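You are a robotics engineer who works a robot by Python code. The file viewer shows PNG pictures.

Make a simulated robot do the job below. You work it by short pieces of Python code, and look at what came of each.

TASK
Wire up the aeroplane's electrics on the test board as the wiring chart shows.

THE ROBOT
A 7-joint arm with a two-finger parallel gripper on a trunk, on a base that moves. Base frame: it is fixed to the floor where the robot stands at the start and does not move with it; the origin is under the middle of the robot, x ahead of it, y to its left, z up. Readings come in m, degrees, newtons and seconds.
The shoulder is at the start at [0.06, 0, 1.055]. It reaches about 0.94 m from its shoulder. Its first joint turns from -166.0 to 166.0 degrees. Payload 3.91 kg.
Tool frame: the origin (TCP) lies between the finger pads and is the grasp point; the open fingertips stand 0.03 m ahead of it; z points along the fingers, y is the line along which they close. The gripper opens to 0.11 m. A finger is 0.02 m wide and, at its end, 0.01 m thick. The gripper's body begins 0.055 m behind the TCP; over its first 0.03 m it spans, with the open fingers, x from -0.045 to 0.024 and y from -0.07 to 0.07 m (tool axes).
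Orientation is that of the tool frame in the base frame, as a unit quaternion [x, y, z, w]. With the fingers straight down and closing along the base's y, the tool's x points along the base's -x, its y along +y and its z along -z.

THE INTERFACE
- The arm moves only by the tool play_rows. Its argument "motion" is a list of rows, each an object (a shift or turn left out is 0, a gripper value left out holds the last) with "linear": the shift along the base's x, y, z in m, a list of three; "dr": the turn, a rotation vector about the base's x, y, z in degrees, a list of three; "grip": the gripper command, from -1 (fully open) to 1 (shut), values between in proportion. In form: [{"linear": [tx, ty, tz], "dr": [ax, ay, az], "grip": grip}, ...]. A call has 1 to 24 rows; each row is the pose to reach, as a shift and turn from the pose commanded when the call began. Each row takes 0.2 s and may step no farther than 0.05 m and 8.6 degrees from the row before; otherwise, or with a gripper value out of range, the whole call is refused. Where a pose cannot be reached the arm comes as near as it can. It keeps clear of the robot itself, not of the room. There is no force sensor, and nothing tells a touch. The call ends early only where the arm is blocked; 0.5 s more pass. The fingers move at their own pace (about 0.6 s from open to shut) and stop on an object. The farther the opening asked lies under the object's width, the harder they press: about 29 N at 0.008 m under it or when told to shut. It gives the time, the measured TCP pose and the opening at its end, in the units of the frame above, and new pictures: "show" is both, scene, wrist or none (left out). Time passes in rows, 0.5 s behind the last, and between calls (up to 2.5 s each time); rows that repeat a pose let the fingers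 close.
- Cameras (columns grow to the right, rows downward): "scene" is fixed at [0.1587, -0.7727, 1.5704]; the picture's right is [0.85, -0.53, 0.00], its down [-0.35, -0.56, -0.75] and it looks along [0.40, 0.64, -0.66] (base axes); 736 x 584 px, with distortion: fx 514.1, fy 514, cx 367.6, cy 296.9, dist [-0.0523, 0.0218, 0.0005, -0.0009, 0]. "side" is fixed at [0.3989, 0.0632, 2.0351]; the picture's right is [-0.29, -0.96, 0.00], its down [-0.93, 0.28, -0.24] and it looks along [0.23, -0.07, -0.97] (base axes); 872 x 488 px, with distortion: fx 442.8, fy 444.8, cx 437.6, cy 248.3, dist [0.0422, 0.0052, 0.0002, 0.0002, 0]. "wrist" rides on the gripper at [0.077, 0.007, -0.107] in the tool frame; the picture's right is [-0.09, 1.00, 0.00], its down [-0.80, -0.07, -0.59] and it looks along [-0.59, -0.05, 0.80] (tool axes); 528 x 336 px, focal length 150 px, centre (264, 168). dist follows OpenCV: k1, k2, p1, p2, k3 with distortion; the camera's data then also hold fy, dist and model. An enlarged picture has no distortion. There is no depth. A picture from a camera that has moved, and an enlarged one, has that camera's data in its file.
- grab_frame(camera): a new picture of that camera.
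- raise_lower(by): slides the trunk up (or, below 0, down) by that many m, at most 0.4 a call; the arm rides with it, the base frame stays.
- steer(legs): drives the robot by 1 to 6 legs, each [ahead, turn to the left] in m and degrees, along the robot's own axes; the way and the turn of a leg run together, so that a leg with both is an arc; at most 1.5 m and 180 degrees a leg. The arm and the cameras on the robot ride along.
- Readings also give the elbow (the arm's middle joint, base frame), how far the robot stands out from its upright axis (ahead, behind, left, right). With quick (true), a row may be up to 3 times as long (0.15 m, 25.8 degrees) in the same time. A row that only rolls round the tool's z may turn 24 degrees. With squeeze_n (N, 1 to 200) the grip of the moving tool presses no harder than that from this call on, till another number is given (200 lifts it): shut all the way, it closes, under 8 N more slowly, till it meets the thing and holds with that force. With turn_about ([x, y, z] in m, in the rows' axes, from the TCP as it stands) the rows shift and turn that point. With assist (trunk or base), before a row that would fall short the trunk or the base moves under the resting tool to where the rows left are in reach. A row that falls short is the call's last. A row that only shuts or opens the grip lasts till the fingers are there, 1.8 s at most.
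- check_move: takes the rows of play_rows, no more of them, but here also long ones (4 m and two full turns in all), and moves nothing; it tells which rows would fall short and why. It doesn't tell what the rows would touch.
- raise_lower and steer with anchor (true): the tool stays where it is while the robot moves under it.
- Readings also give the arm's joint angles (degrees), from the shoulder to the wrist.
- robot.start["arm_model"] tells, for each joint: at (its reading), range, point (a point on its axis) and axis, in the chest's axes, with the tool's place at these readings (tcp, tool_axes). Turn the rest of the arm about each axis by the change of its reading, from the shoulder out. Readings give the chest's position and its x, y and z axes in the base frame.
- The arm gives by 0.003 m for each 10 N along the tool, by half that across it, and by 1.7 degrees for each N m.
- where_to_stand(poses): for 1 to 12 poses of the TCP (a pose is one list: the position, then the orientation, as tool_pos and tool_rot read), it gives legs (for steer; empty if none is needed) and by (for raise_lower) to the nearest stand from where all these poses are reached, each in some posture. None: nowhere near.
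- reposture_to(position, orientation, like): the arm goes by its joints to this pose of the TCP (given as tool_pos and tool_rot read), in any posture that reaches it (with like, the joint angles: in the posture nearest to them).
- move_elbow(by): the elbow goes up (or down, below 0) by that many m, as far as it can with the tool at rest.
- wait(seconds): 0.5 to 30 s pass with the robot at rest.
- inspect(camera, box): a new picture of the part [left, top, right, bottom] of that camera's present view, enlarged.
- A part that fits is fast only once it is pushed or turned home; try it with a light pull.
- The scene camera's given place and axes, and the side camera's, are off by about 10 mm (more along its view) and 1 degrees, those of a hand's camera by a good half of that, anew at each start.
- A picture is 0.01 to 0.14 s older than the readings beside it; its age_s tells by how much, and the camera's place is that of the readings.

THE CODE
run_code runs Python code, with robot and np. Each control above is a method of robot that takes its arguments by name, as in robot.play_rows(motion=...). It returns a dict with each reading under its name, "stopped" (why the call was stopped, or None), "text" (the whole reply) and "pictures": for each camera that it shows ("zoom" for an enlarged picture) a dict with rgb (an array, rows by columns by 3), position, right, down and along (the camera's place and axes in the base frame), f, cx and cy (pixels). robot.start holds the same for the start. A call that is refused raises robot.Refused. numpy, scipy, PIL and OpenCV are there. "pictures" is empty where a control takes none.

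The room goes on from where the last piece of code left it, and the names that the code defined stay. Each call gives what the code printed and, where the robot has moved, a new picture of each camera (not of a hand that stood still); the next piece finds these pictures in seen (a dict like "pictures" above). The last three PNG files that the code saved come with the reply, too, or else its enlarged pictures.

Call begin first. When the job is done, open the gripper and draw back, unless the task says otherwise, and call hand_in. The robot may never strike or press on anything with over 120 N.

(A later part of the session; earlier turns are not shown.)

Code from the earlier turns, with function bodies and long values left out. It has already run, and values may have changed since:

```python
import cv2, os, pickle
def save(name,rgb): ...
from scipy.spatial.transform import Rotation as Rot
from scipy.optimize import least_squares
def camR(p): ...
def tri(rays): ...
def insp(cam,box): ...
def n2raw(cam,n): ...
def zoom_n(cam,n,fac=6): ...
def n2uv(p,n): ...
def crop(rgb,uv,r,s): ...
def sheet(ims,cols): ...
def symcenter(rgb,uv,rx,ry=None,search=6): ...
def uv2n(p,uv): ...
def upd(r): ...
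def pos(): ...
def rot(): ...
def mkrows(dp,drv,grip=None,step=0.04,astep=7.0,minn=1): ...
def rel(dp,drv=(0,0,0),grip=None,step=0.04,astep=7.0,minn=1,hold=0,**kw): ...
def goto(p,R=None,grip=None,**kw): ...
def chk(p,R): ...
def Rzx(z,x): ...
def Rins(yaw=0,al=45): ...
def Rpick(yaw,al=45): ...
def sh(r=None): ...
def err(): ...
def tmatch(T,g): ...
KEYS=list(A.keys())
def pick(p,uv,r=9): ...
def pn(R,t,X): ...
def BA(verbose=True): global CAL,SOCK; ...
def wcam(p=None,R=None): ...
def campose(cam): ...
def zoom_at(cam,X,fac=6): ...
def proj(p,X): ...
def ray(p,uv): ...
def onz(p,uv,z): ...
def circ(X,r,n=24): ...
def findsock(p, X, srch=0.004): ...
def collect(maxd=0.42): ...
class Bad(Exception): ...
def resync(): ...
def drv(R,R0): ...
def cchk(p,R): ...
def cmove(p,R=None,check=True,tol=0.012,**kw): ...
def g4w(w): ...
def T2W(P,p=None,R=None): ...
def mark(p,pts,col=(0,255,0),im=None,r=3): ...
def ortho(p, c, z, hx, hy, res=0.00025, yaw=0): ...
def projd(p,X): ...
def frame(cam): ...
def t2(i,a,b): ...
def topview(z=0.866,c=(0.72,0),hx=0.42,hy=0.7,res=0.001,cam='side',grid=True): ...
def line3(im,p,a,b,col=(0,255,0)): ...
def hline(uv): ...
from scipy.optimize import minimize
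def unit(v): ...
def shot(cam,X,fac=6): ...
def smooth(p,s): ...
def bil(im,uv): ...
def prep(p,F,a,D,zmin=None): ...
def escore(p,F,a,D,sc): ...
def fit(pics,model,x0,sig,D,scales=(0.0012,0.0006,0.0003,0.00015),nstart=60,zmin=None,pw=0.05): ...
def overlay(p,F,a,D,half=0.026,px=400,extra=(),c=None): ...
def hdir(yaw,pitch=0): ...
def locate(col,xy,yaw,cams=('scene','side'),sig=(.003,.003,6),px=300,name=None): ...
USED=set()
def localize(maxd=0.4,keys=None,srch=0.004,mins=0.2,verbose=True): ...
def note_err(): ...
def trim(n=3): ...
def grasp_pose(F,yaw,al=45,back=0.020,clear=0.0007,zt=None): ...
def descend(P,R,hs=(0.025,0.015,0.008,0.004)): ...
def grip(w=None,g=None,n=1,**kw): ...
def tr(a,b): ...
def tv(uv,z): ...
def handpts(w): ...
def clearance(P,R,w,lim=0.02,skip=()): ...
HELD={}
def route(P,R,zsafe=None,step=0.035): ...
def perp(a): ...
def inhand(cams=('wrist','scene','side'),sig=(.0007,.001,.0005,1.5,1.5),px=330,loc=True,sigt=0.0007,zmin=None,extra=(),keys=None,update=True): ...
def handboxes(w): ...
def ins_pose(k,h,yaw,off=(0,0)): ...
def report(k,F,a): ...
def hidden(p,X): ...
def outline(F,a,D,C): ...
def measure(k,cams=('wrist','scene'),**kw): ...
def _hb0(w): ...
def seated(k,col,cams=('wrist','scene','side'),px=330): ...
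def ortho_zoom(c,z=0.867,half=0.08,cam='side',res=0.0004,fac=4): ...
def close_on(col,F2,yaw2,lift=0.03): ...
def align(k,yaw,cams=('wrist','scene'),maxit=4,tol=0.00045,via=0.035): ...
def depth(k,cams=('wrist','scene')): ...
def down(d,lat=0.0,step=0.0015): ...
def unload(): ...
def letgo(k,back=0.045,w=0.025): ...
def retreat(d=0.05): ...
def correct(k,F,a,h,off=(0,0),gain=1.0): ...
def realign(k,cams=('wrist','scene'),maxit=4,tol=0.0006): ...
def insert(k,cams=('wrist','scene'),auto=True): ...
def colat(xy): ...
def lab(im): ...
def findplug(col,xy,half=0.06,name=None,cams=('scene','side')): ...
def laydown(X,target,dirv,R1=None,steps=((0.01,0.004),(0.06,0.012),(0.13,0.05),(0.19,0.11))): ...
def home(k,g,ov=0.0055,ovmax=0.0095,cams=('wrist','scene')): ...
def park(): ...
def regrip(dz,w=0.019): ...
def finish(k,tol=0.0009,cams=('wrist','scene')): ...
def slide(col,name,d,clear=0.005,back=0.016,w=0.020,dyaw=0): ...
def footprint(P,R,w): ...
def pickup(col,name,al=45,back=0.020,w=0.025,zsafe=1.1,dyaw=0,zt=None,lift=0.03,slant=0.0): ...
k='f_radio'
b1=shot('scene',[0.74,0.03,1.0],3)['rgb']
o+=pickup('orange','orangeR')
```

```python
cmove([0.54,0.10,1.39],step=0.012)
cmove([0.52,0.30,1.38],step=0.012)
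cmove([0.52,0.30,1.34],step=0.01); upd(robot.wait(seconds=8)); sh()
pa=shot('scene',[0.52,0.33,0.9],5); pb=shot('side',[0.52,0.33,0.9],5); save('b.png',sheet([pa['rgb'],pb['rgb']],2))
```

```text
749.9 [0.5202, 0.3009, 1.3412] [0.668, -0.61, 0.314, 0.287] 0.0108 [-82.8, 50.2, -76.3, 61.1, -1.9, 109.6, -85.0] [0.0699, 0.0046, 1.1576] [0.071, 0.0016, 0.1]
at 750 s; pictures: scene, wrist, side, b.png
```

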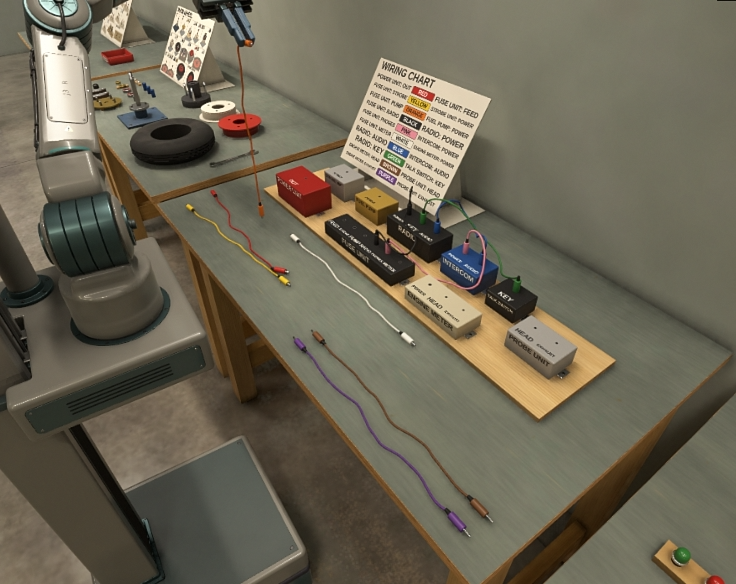

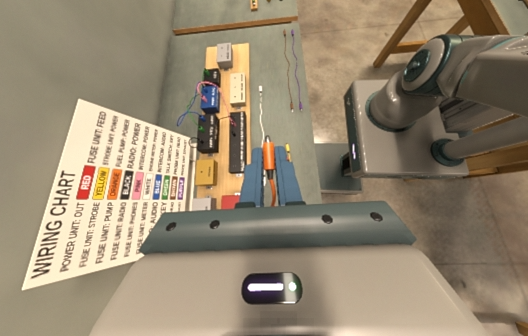

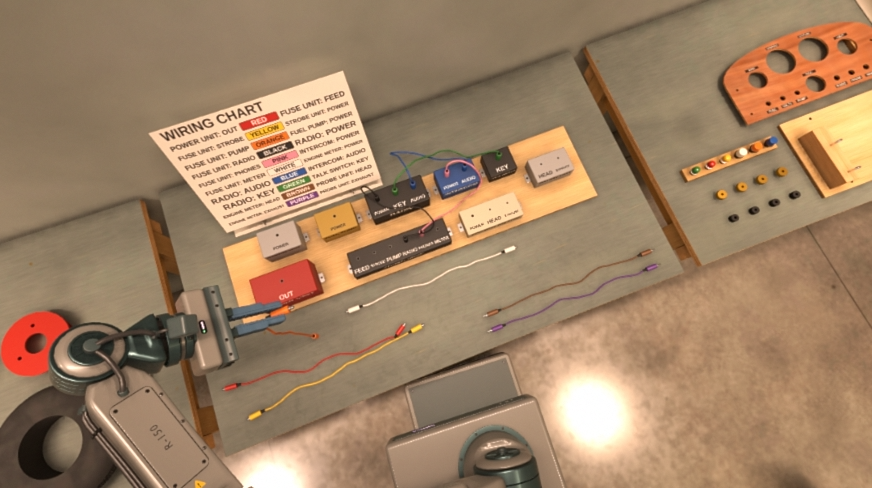

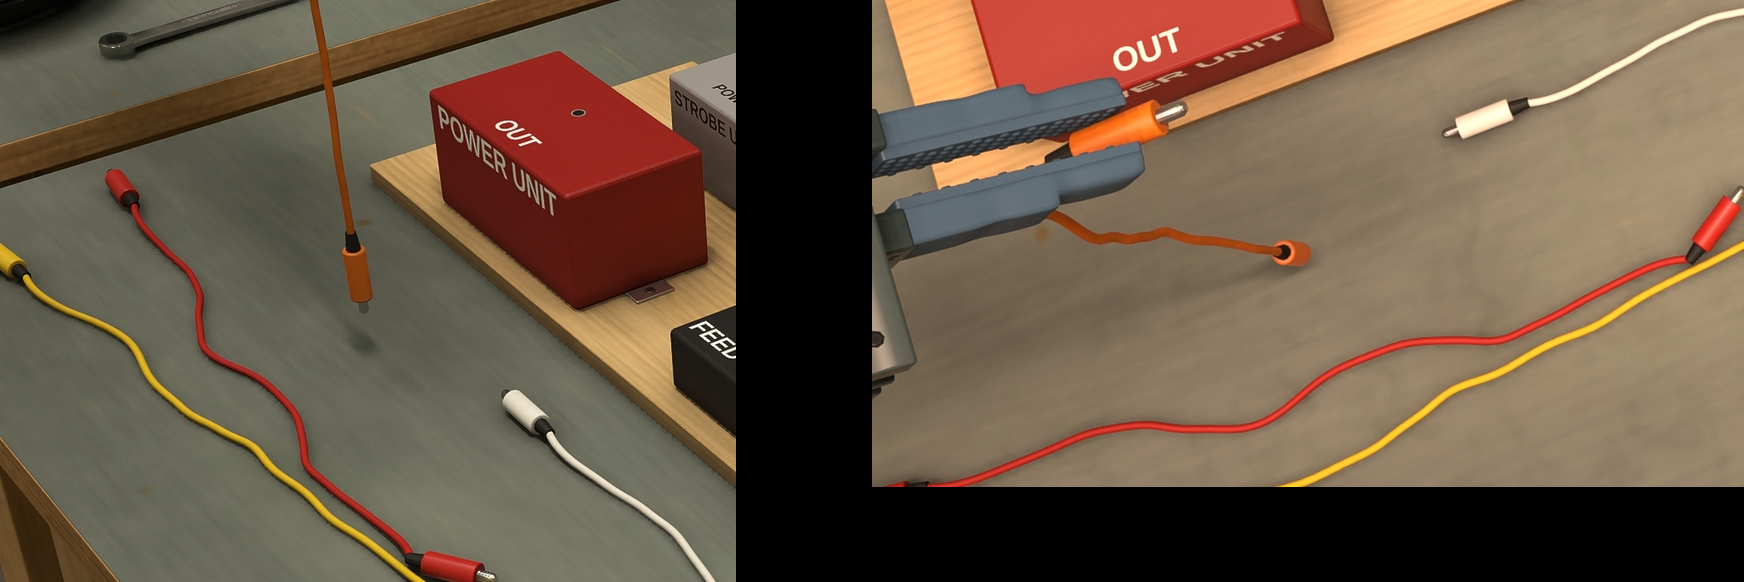

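```python
X,e=tri([ray(pa,(364,313)),ray(pb,(1305-872,254))]); print(X,e,X-pos())
laydown(X,(0.520,0.335),(0.0,-1))
k='pump_power'
cmove([0.62,0.15,1.14],Rpick(-110,70),step=0.025)
cmove([0.69,0.20,1.07],Rins(35,25),step=0.025)
cmove([0.745,0.215,1.005],Rins(0,45),step=0.025); sh()
o=align(k,0,via=0.018); save('b.png',sheet(o,2)); sh()
```

```text
[0.5166 0.3344 0.8869] [7.913623591532061e-05, 7.9136235915371e-05] [-0.0036  0.0335 -0.4543]
762.7 [0.7452, 0.2148, 1.0043] [-0.003, 0.924, -0.001, 0.383] 0.0108 [-60.1, 55.9, -51.4, 102.9, 116.6, 14.9, -72.9] [0.0697, 0.0042, 1.1605] [0.071, 0.0016, 0.1]
clear {'finger/pump': 5.0}
loc 1 true-reading mm [-1.4  1.1 -0.6] deg [-0.01  0.01  0.03] res 0.0
inhand d(mm,deg) [ 0.16 -0.41  0.01] [ 0.27 -0.03] score 12.9
tip-socket mm [ 0.09 -0.72  9.95] tilt deg [-0.02 -0.22]
loc 1 true-reading mm [-0.3 -0.1 -1.2] deg [-0.02  0.    0.  ] res 0.0
inhand d(mm,deg) [ 0.68 -0.35  0.01] [ 0.6  -0.03] score 11.2
tip-socket mm [0.46 0.35 1.55] tilt deg [-0.34 -0.18]
loc 1 true-reading mm [-0.1  0.2  0.3] deg [ 0.01 -0.    0.  ] res 0.0
inhand d(mm,deg) [ 0.59 -0.51 -0.  ] [0.23 0.02] score 11.6
tip-socket mm [-0.37 -0.93  0.58] tilt deg [ 0.03 -0.1 ]
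inhand d(mm,deg) [ 0.48 -0.38  0.02] [-0.3  -0.08] score 10.9
tip-socket mm [ 0.28 -0.33  4.79] tilt deg [ 0.56 -0.2 ]
769.7 [0.7774, 0.2159, 0.9698] [0.0, 0.922, -0.004, 0.386] 0.0108 [-56.0, 62.6, -49.7, 95.6, 117.7, 14.8, -70.9] [0.0697, 0.0043, 1.1605] [0.071, 0.0016, 0.1]
at 770 s; pictures: scene, wrist, side, b.png
```

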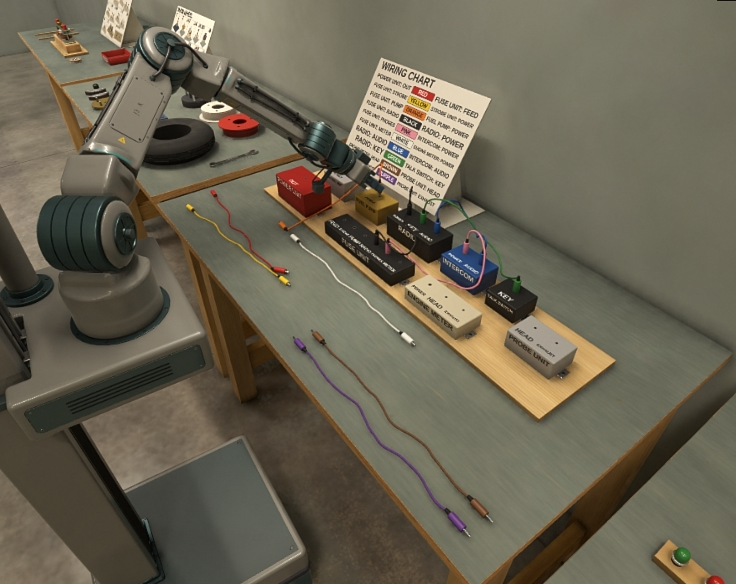

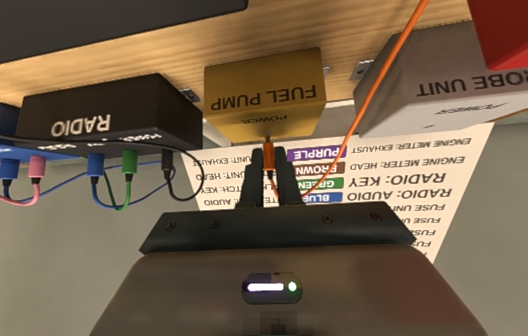

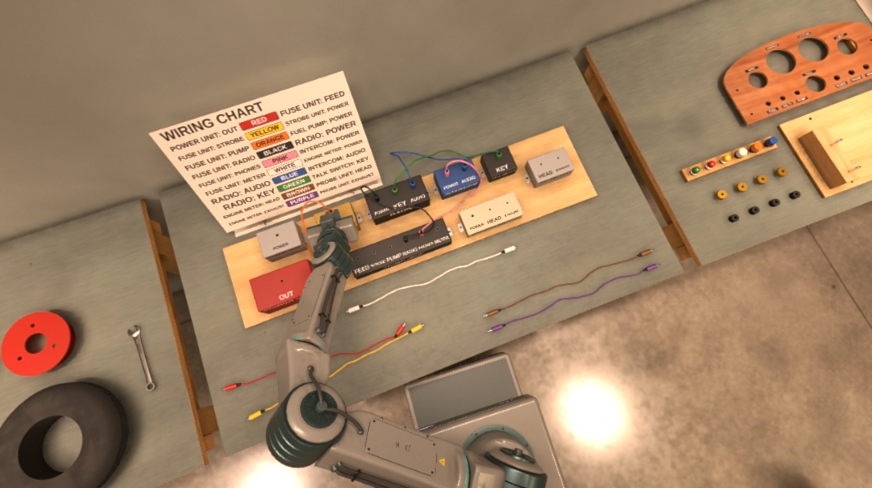

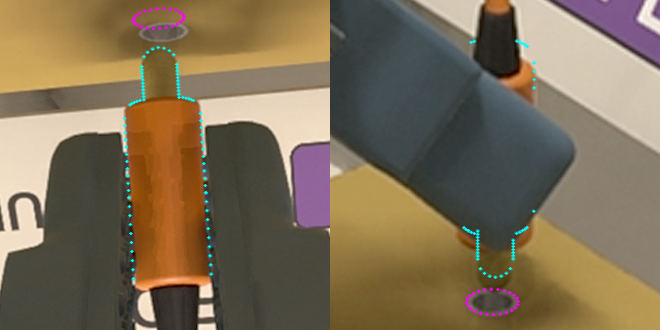

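```python
p=zoom_at('wrist',SOCK[k],4)
Xn,c,con,im=findsock(p,SOCK[k],0.004); print((Xn-SOCK[k])*1000,c,con)
def findsock2(p,X,srch=0.003,rad=0.0040):
    """search in the picture plane (not the socket's plane), for grazing views"""
    uv0=proj(p,X); E=proj(p,circ(X,rad*1.35,28))-uv0; ppm=p['f']/np.linalg.norm(X-p['t'])
    pts=np.concatenate([E*s for s in np.linspace(0.25,1,9)]); g=cv2.GaussianBlur(np.asarray(p['rgb'],np.float32),(0,0),0.6)
    def cost(c):
        a=bil(g,c+pts);b=bil(g,c-pts); v=2*((a-a.mean(0))**2).sum()
        return (((a-b)**2).sum()+60*len(a))/(v+60*len(a))
    r=srch*ppm; best=min((cost(uv0+[i,j]),i,j) for i in np.arange(-r,r+.1,1) for j in np.arange(-r,r+.1,1))
    s=minimize(cost,uv0+best[1:],method='Nelder-Mead',options=dict(xatol=0.02,fatol=1e-5,initial_simplex=uv0+best[1:]+np.array([[0,0],[.6,0],[0,.6]])))
    return s.x,s.fun,(s.x-uv0)/ppm*1000
uv,c,d=findsock2(p,SOCK[k]); print(c,d)
im2=crop(p['rgb'],uv,40,5); cv2.circle(im2,(200,200),2,(0,255,0),-1); save('a.png',sheet([im2,cv2.resize(im,(400,400))],2))
```

```text
[-0.2496 -5.55    0.    ] 0.770450008118536 1.5895026026604882
0.5190846786090191 [0.7673 2.1351]
at 770 s; pictures: a.png
```

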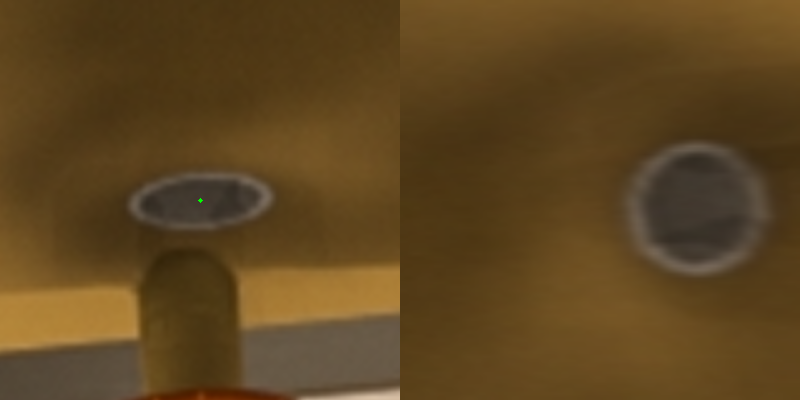

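```python
RAD={k:(0.0029 if k in('probe_head','probe_ex','em_head','em_ex') else 0.0045 if k in('radio_key','radio_audio','ic_audio','talk_key') else 0.0040) for k in KEYS}
def findsock2(p,X,srch=0.003,rad=0.0040):
    uv0=proj(p,X); E=proj(p,circ(X,rad*1.3,28))-uv0; ppm=p['f']/np.linalg.norm(X-p['t'])
    ss=np.linspace(0.25,1,9); pts=np.concatenate([E*s for s in ss]); g=cv2.GaussianBlur(np.asarray(p['rgb'],np.float32),(0,0),0.6)
    Pi=np.linalg.pinv(pts)
    def cost(c,full=False):
        a=bil(g,c+pts);b=bil(g,c-pts); an=(a-b)/2; an2=an-0.85*pts@(Pi@an); sy=((a+b)/2).reshape(9,28,3); prof=sy.mean(1)
        v=((prof-prof.mean(0))**2).sum()*28; e=(an2**2).sum()+0.5*((sy-prof[:,None])**2).sum()
        con=prof[4:8].mean(1).max()-prof[:2].mean()
        c_=(e+8*len(a))/(v+e+8*len(a))+(0.5 if con<4 else 0)
        return (c_,con) if full else c_
    r=srch*ppm; best=min((cost(uv0+[i,j]),i,j) for i in np.arange(-r,r+.1,1.3) for j in np.arange(-r,r+.1,1))
    s=minimize(cost,uv0+best[1:],method='Nelder-Mead',options=dict(xatol=0.02,fatol=1e-5,initial_simplex=uv0+best[1:]+np.array([[0,0],[.6,0],[0,.6]])))
    return s.x,*cost(s.x,True),(s.x-uv0)/ppm*1000
LOCDBG=[False]
def localize(maxd=0.32,keys=None,srch=0.0032,mins=0.2,verbose=True):
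    cp=wcam(); pics=[]; ob={}
    for k in (keys or KEYS):
        if k in USED: continue
        Y=cp[0].inv().apply(SOCK[k]-cp[1])
        if Y[2]<0.03 or np.linalg.norm(Y)>maxd or (cp[1]-SOCK[k])[2]/np.linalg.norm(Y)<mins: continue
        u,w=n2raw('wrist',Y[:2]/Y[2])
        if not(15<u<513 and 10<w<195): continue
        p=None
        for q in pics:
            uv=proj(q,circ(SOCK[k],0.013))
            if uv.min()>10 and uv[:,0].max()<518 and uv[:,1].max()<326: p=q
        if p is None: p=zoom_at('wrist',SOCK[k],4.5); pics.append(p)
        uv,c,con,d=findsock2(p,SOCK[k],srch,RAD[k])
        if LOCDBG[0]: print('   ',k,round(c,2),round(con,1),d.round(1))
        if c<0.42 and con>8: ob[k]=uv2n(p,uv)
    while ob:
        def res(d):
            return np.r_[((pn(*wcam(pos()+d[3:],Rot.from_rotvec(d[:3])*rot()),np.array([SOCK[k] for k in ob]))-np.array(list(ob.values())))*900/0.5).ravel(),d[:3]/.002,d[3:]/.0012]
        s=least_squares(res,np.zeros(6),x_scale=.001,loss='soft_l1',f_scale=1.5)
        rr=np.linalg.norm(s.fun[:-6].reshape(-1,2),axis=1)
        if rr.max()<4: break
        ob.pop(list(ob)[rr.argmax()])
    HELD['nloc']=len(ob)
    if not ob:
        if verbose: print('loc NONE')
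        return None
    if verbose: print('loc',len(ob),(s.x[3:]*1000).round(1),'res',rr.max().round(1),end=' | ')
    return s.x
LOCDBG[0]=True; localize(mins=0.12); LOCDBG[0]=False
o=realign(k); save('b.png',sheet(o,2))
```

```text
strobe_power 0.02 78.0 [1.6 3.4]
    pump_power 0.19 20.3 [0.8 2.1]
loc 2 [-0.1 -0.6 -2.2] res 0.1 | loc 2 [-0.1 -0.6 -2.2] res 0.1 | inhand d(mm,deg) [ 0.28 -0.04 -0.01] [0.61 0.  ] score 11.0
tip-socket mm [-0.38 -0.98  2.63] tilt deg [-0.06 -0.26]
loc 2 [ 0.2 -0.5 -0.4] res 0.1 | inhand d(mm,deg) [ 0.02  0.1  -0.  ] [0.4  0.02] score 11.4
tip-socket mm [-0.33  0.16  2.14] tilt deg [0.37 0.08]
at 771 s; pictures: scene, wrist, side, b.png
```

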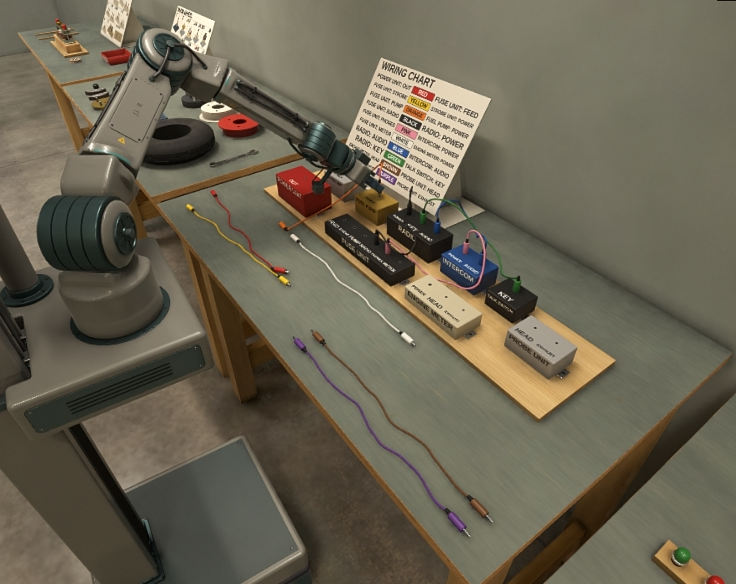

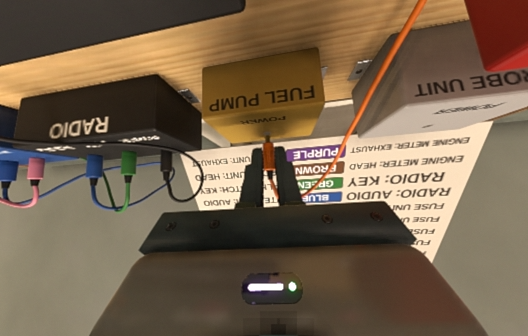

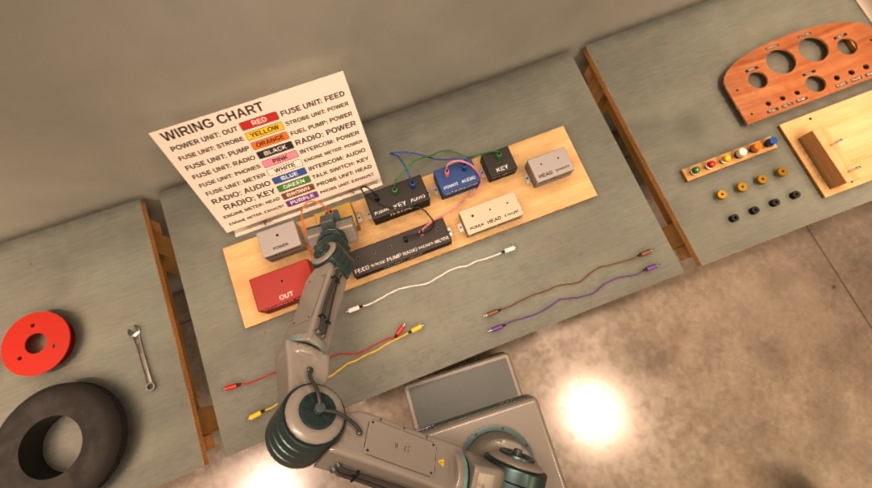

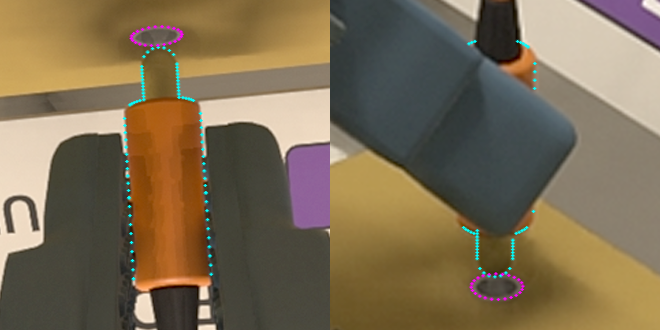

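```python
g=finish(k)
if k in USED:
    retreat(0.05); park()
    o=findplug('orange',(0.55,0.30),cams=['side']); save('b.png',sheet(o+[ortho_zoom((0.57,0.29))],2))
```

```text
loc 2 [-0.   0.5 -0.2] res 0.0 | inhand d(mm,deg) [ 0.09 -0.07 -0.  ] [ 0.15 -0.05] score 10.4
  shoulder above face mm 6.36 lateral [-0.   0.1] err [ 0.2 -1.4  0.7]
  entered mm 3.1 of 5.5
loc 1 [ 0.2 -0.4 -0.7] res 0.0 | inhand d(mm,deg) [-0.03  0.21  0.02] [-0.21 -0.02] score 6.9
  shoulder above face mm -0.89 lateral [ 0.1 -0.3] err [-1.7 -1.1  6.4]
SEATED pump_power orange shoulder above face mm -0.61 xy [ 0.02 -0.01] tilt [ 0.1 -0.2] score 17.8
parked [54.5, 6.7, -2.8, 100.6, 3.7, 68.7, -38.4]
orange [0.5578 0.3175 0.8667] 91.1 9.4
at 794 s; pictures: scene, wrist, side, a.png, b.png
```

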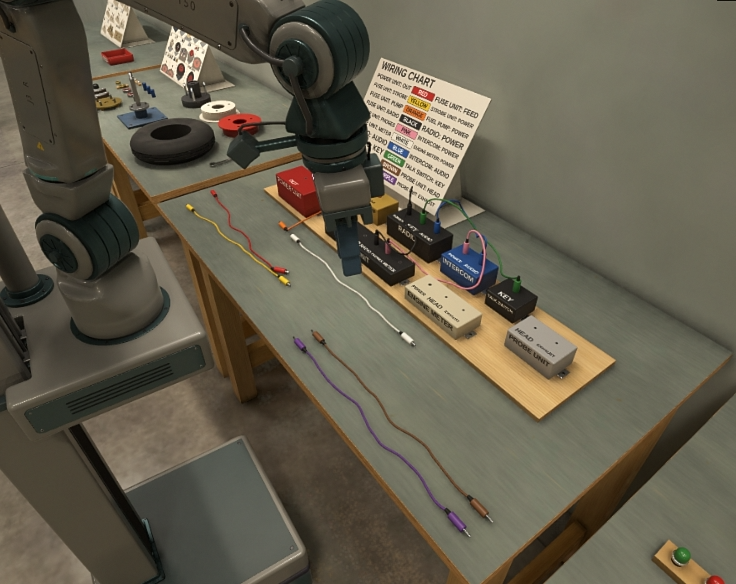

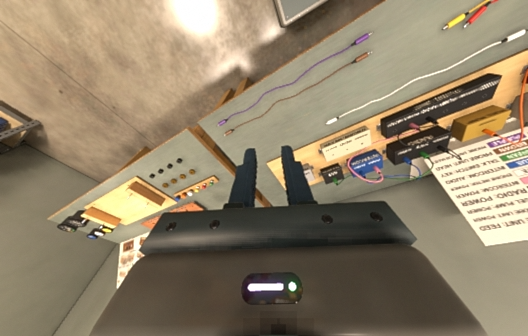

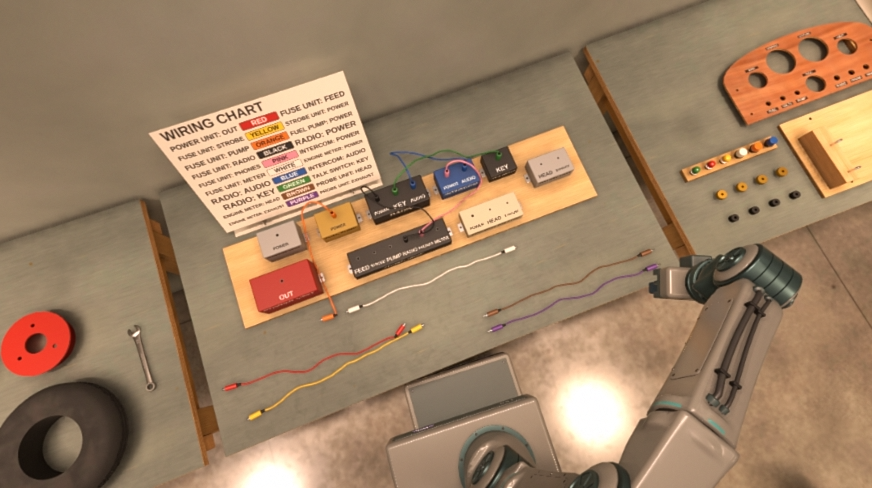

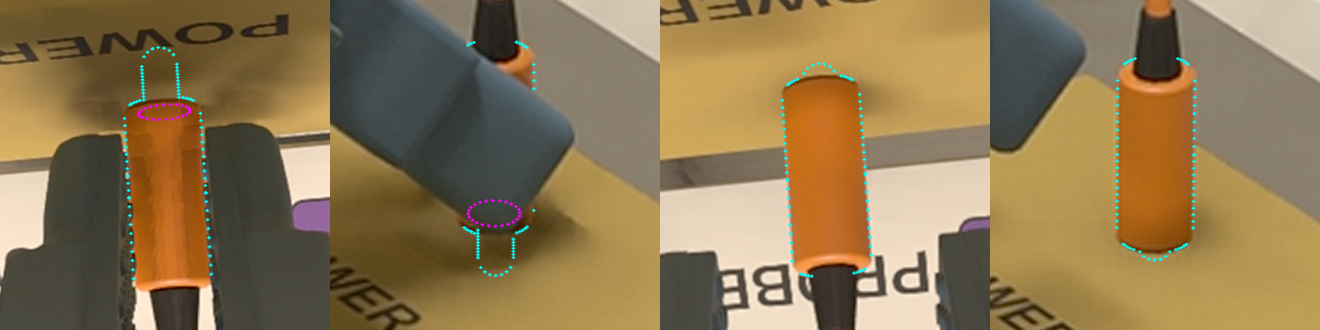

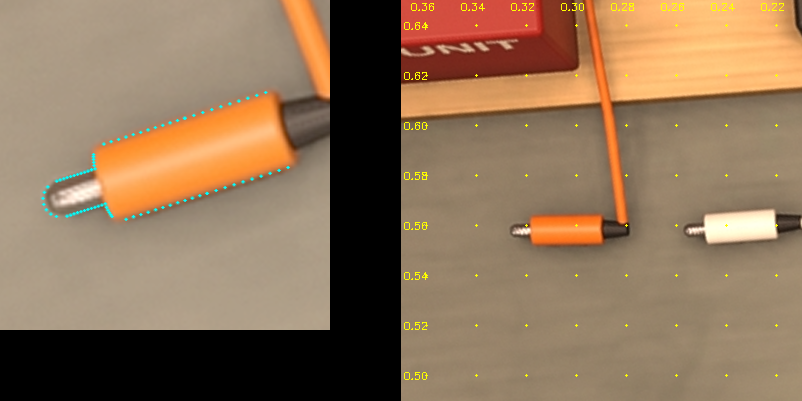

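```python
o=pickup('orange','orange',w=0.022); sh()
k='f_pump'
cmove([0.57,0.25,1.04],Rpick(100,60),step=0.025)
cmove([0.64,0.16,1.12],Rins(-40,20),step=0.025)
cmove([0.71,0.02,1.10],Rins(-5,45),step=0.02)
cmove([0.73,0.01,1.05],step=0.015,hold=2)
b1=shot('scene',[0.74,0.13,1.0],3)['rgb']
cmove([0.715,0.10,1.01],step=0.015,hold=2)
save('a.png',sheet(o,3)); save('b.png',sheet([b1,shot('scene',[0.74,0.13,1.0],3)['rgb']],2))
```

```text
clear {'finger/table': 0.7}
orange [0.5568 0.3176 0.8667] 90.8 9.2
wrist-fixed [-1.1  0.1  0. ]
(array([ 0.2,  1.7, -2.6]), array([ 0.08,  0.08, -0.01]))
orange [0.557  0.3184 0.8667] 91.0 8.9
along shift -0.8
width 0.0105 (array([ 0.3,  1.7, -2.6]), array([ 0.08,  0.08, -0.01]))
loc 1 [ 0.6 -0.2  0.3] res 0.0 | inhand d(mm,deg) [ 0.6  -0.14 -0.23] [-0.59  0.2 ] score 8.6
809.6 [0.559, 0.2847, 0.9182] [0.647, 0.659, 0.268, -0.274] 0.0105 [13.8, 57.1, 38.9, 113.8, 53.7, 15.9, 45.2] [0.0695, 0.005, 1.1594] [0.071, 0.0016, 0.1]
at 819 s; pictures: scene, wrist, side, a.png, b.png
```

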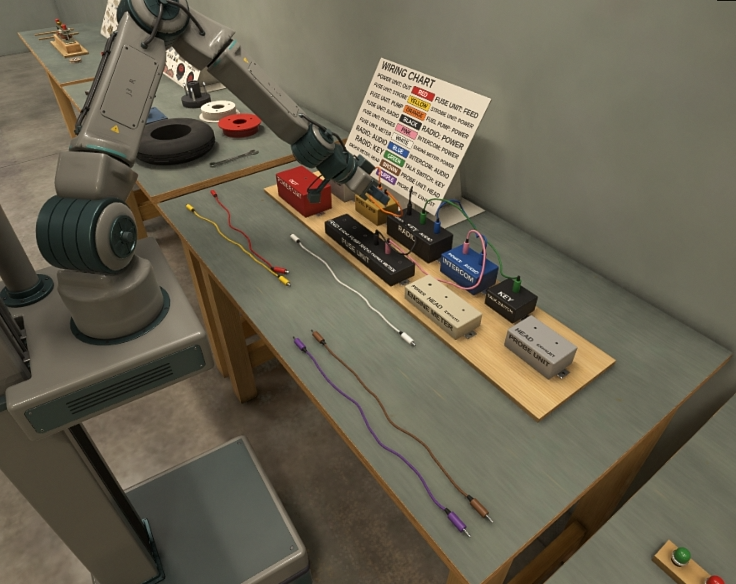

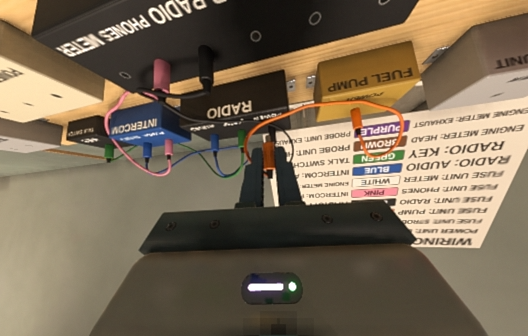

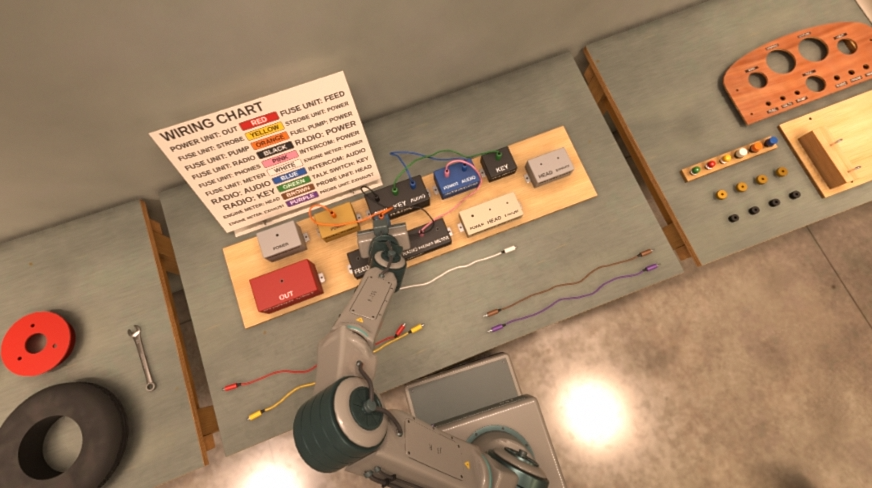

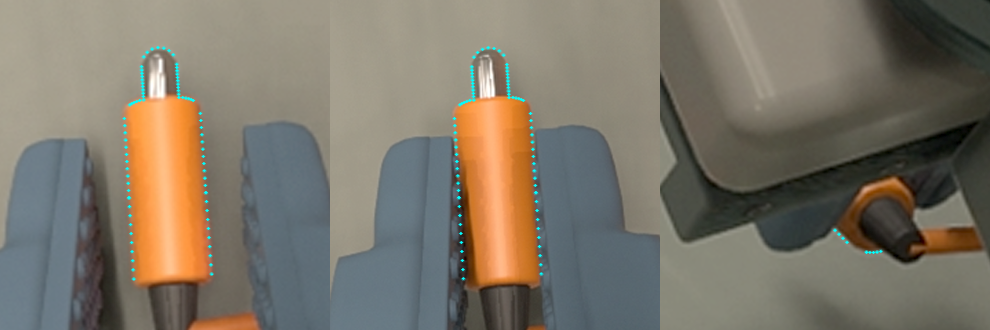

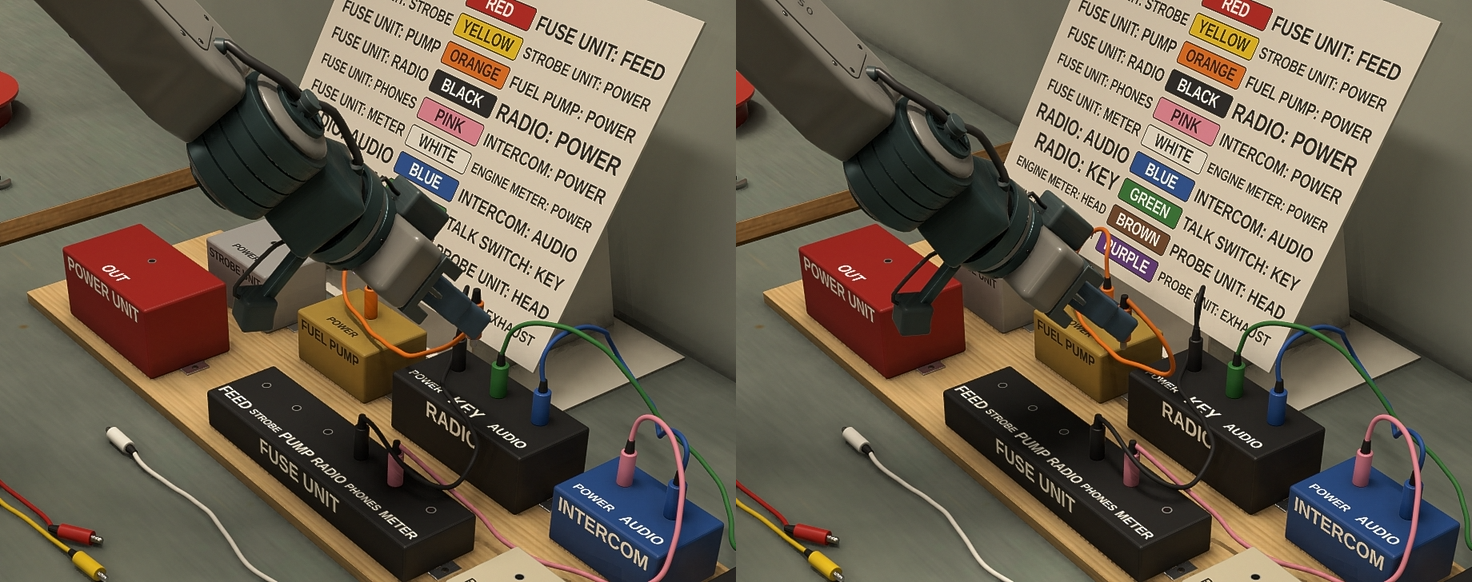

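```python
o=align(k,-5,via=0.02); save('b.png',sheet(o,2))
g=finish(k)
```

```text
clear {'finger/fuse': 5.7, 'finger/plug f_radio': 14.0}
loc 5 [ 0.8  0.2 -0.3] res 0.4 | inhand d(mm,deg) [ 0.28 -0.23  0.07] [0.44 0.55] score 9.7
tip-socket mm [-0.81  1.78  8.56] tilt deg [-0.59  0.33]
loc 5 [ 0.4 -1.1 -0.9] res 0.8 | inhand d(mm,deg) [ 0.1  -0.21  0.07] [0.61 0.27] score 10.6
tip-socket mm [-0.33  0.01  2.85] tilt deg [-0.3  -0.22]
loc 5 [-0.3 -1.1  0.3] res 0.4 | inhand d(mm,deg) [0.03 0.08 0.02] [0.21 0.  ] score 9.9
  shoulder above face mm 5.19 lateral [0.1 0. ] err [-0.3  2.8  0.1]
  entered mm 4.3 of 5.5
loc 4 [-0.  -0.2 -0.1] res 0.3 | inhand d(mm,deg) [-0.04  0.15  0.02] [0.09 0.01] score 7.5
  shoulder above face mm -0.65 lateral [ 0.4 -0. ] err [-2.   2.   5.7]
SEATED f_pump orange shoulder above face mm -0.4 xy [ 0.01 -0.02] tilt [-0.2  0.2] score 18.2
at 833 s; pictures: scene, wrist, side, b.png, a.png
```

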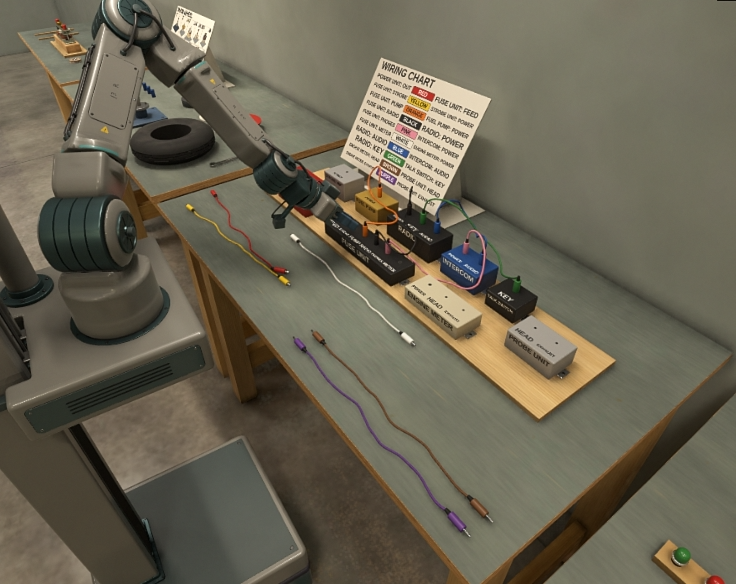

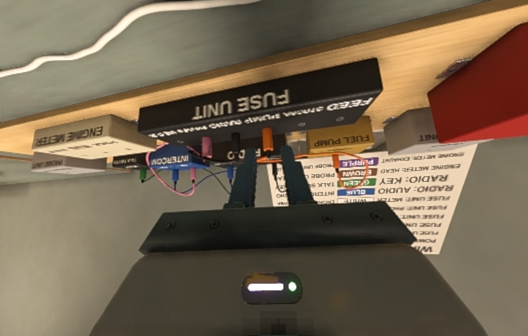

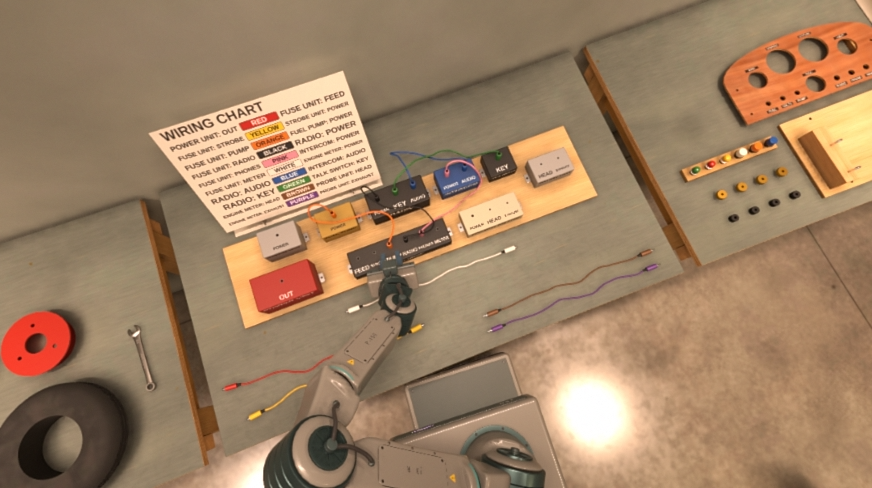

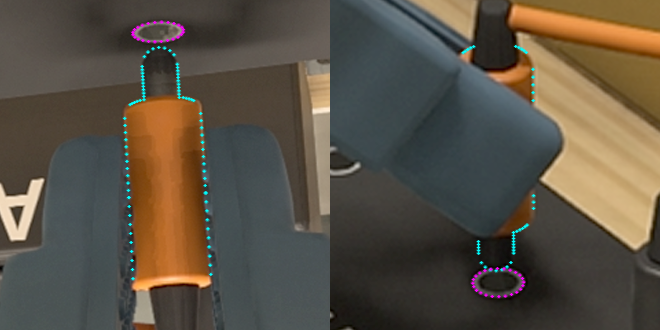

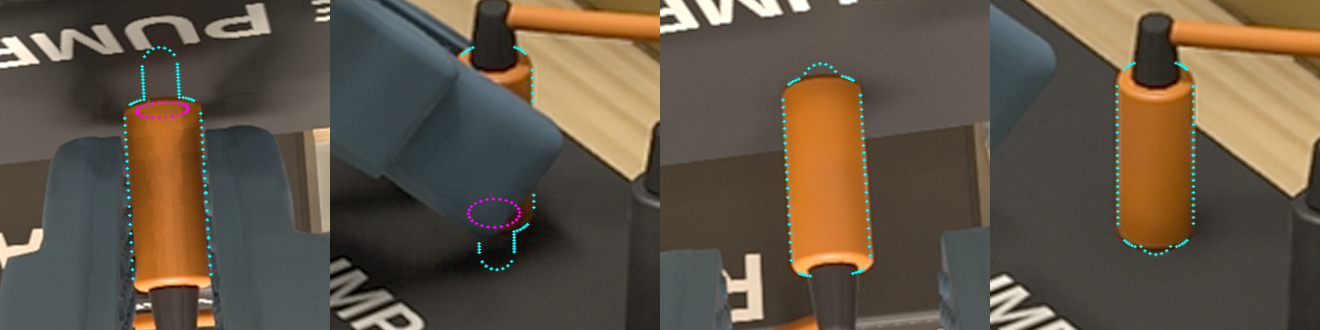

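```python
retreat(0.04); park()
o=findplug('yellow',(0.38,0.53),name='yellowL')
o+=pickup('yellow','yellowL')
cmove([0.395,0.45,1.05],Rpick(95,42),step=0.025)
cmove([0.42,0.35,1.18],Rpick(90,36),step=0.025)
cmove([0.45,0.22,1.28],Rpick(90,32),step=0.02)
cmove([0.465,0.15,1.38],Rpick(90,30),step=0.015)
cmove([0.515,0.365,1.38],step=0.012)
cmove([0.515,0.365,1.345],step=0.01); upd(robot.wait(seconds=8)); sh()
pa=shot('scene',[0.52,0.33,0.9],5); pb=shot('side',[0.52,0.33,0.9],5); save('a.png',sheet(o,5)); save('b.png',sheet([pa['rgb'],pb['rgb']],2))
```

```text
parked [58.5, 6.7, 1.8, 100.6, 2.9, 68.6, -37.5]
yellow [0.3777 0.5397 0.8667] 100.9 20.1
clear {'finger/table': 0.7}
yellow [0.3769 0.5405 0.8667] 101.1 8.7
wrist-fixed [-0.8  0.8  0. ]
(array([-1.5,  2.5, -1.1]), array([ 0.23, -0.1 ,  0.18]))
yellow [0.3769 0.5408 0.8667] 101.1 8.7
along shift -1.6
width 0.0109 (array([-0.5,  1.1, -0.9]), array([-0.01,  0.18,  0.3 ]))
loc NONE
inhand d(mm,deg) [0.54 0.36 0.07] [-0.36 -0.11] score 9.0
884.0 [0.5141, 0.3644, 1.3444] [0.613, 0.613, 0.354, -0.353] 0.0109 [38.6, 23.7, 81.8, 103.0, 36.8, 40.2, 102.4] [0.0695, 0.0048, 1.1582] [0.071, 0.0016, 0.1]
at 884 s; pictures: scene, wrist, side, a.png, b.png
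```

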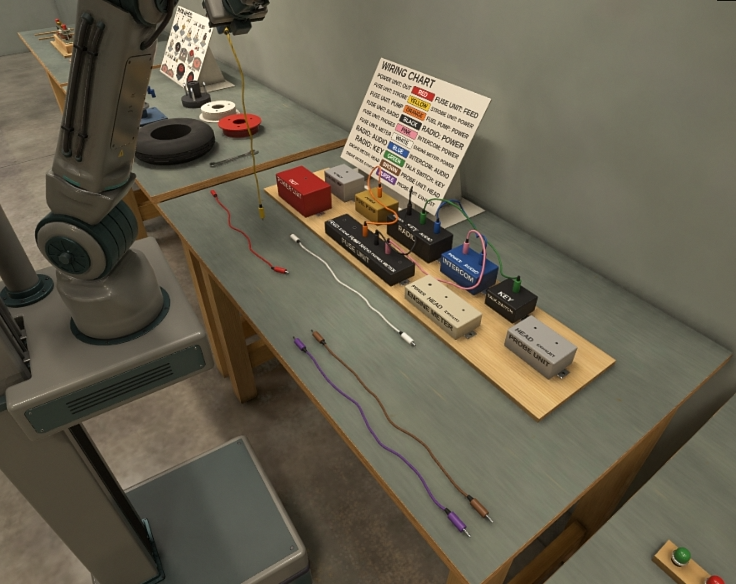

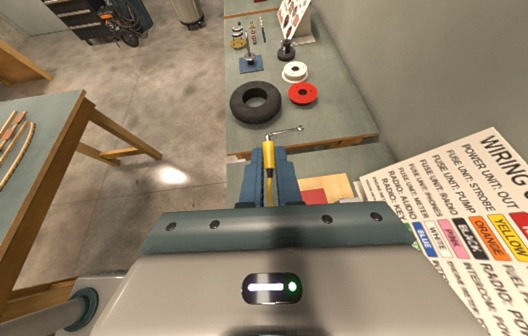

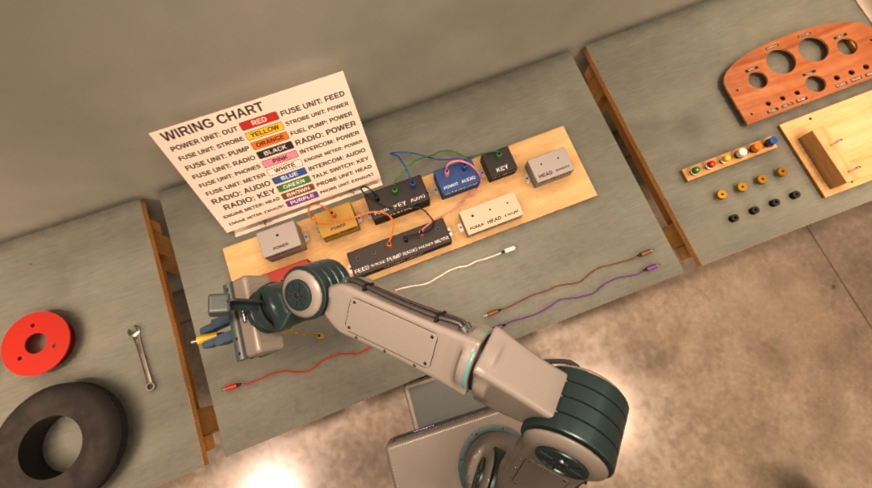

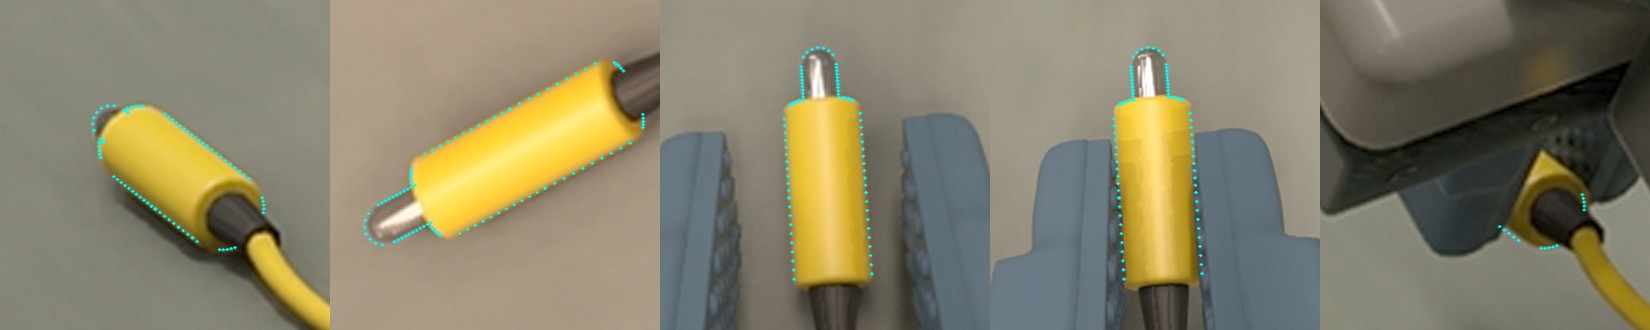

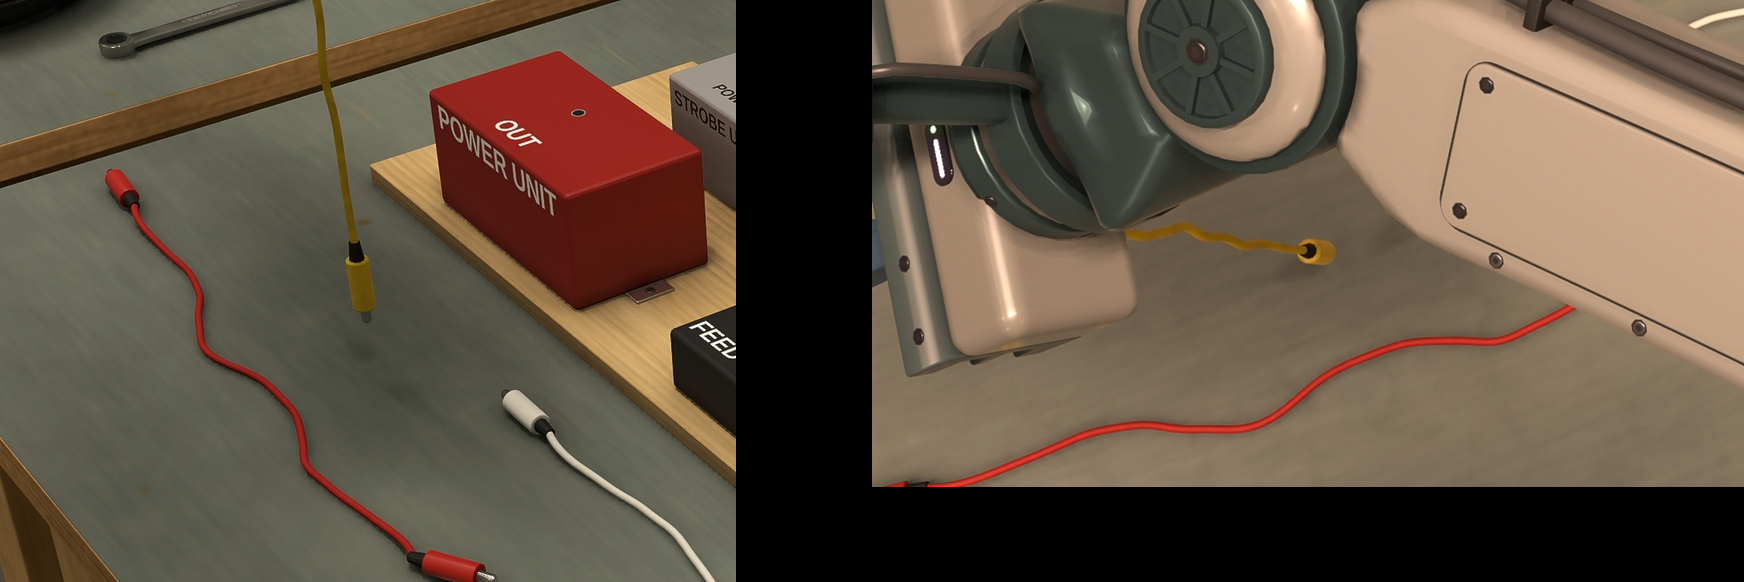

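```python
X,e=tri([ray(pa,(367,323)),ray(pb,(1330-872,253))]); print(X,e,X-pos())
laydown(X,(0.516,0.33),(0.0,-1))
k='strobe_power'
cmove([0.60,0.22,1.15],Rpick(110,70),step=0.025)
cmove([0.68,0.30,1.09],Rins(-35,25),step=0.025)
cmove([0.735,0.36,1.02],Rins(0,45),step=0.025); sh()
o=align(k,0,via=0.018); save('b.png',sheet(o,2)); sh()
```

```text
[0.5132 0.3218 0.8885] [0.00011035705029840078, 0.00011035705029835972] [-0.0009 -0.0426 -0.4559]
897.8 [0.7332, 0.3592, 1.0185] [-0.001, 0.924, -0.003, 0.381] 0.0109 [-23.9, 49.9, 21.2, 87.2, -89.8, 38.2, 106.0] [0.069, 0.0045, 1.1592] [0.071, 0.0016, 0.1]
clear {'finger/strobe': 6.2, 'cam/power': 16.2}
loc 1 [0.1 0.5 0.1] res 0.0 | inhand d(mm,deg) [ 0.69 -0.13 -0.13] [0.8  0.55] score 12.0
tip-socket mm [-1.45  0.53  9.09] tilt deg [-0.88  0.8 ]
loc 1 [ 0.3 -0.8  1. ] res 0.1 | inhand d(mm,deg) [ 0.22  0.01 -0.08] [0.92 0.49] score 11.9
tip-socket mm [ 0.57 -0.33  2.27] tilt deg [0.09 0.1 ]
loc 1 [ 0.3 -0.9  1. ] res 0.1 | inhand d(mm,deg) [ 0.1   0.11 -0.02] [0.71 0.3 ] score 12.0
tip-socket mm [ 0.79 -0.4   2.34] tilt deg [ 0.3  -0.08]
loc 1 [-0.   0.6 -0.1] res 0.0 | inhand d(mm,deg) [-0.31  0.26 -0.03] [0.66 0.28] score 12.2
tip-socket mm [0.52 0.11 2.85] tilt deg [ 0.24 -0.48]
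904.9 [0.7654, 0.3652, 0.9795] [-0.003, 0.922, -0.005, 0.387] 0.0109 [-24.2, 57.4, 20.2, 79.2, -91.9, 37.3, 105.1] [0.069, 0.0046, 1.1596] [0.071, 0.0016, 0.1]
at 905 s; pictures: scene, wrist, side, b.png
```

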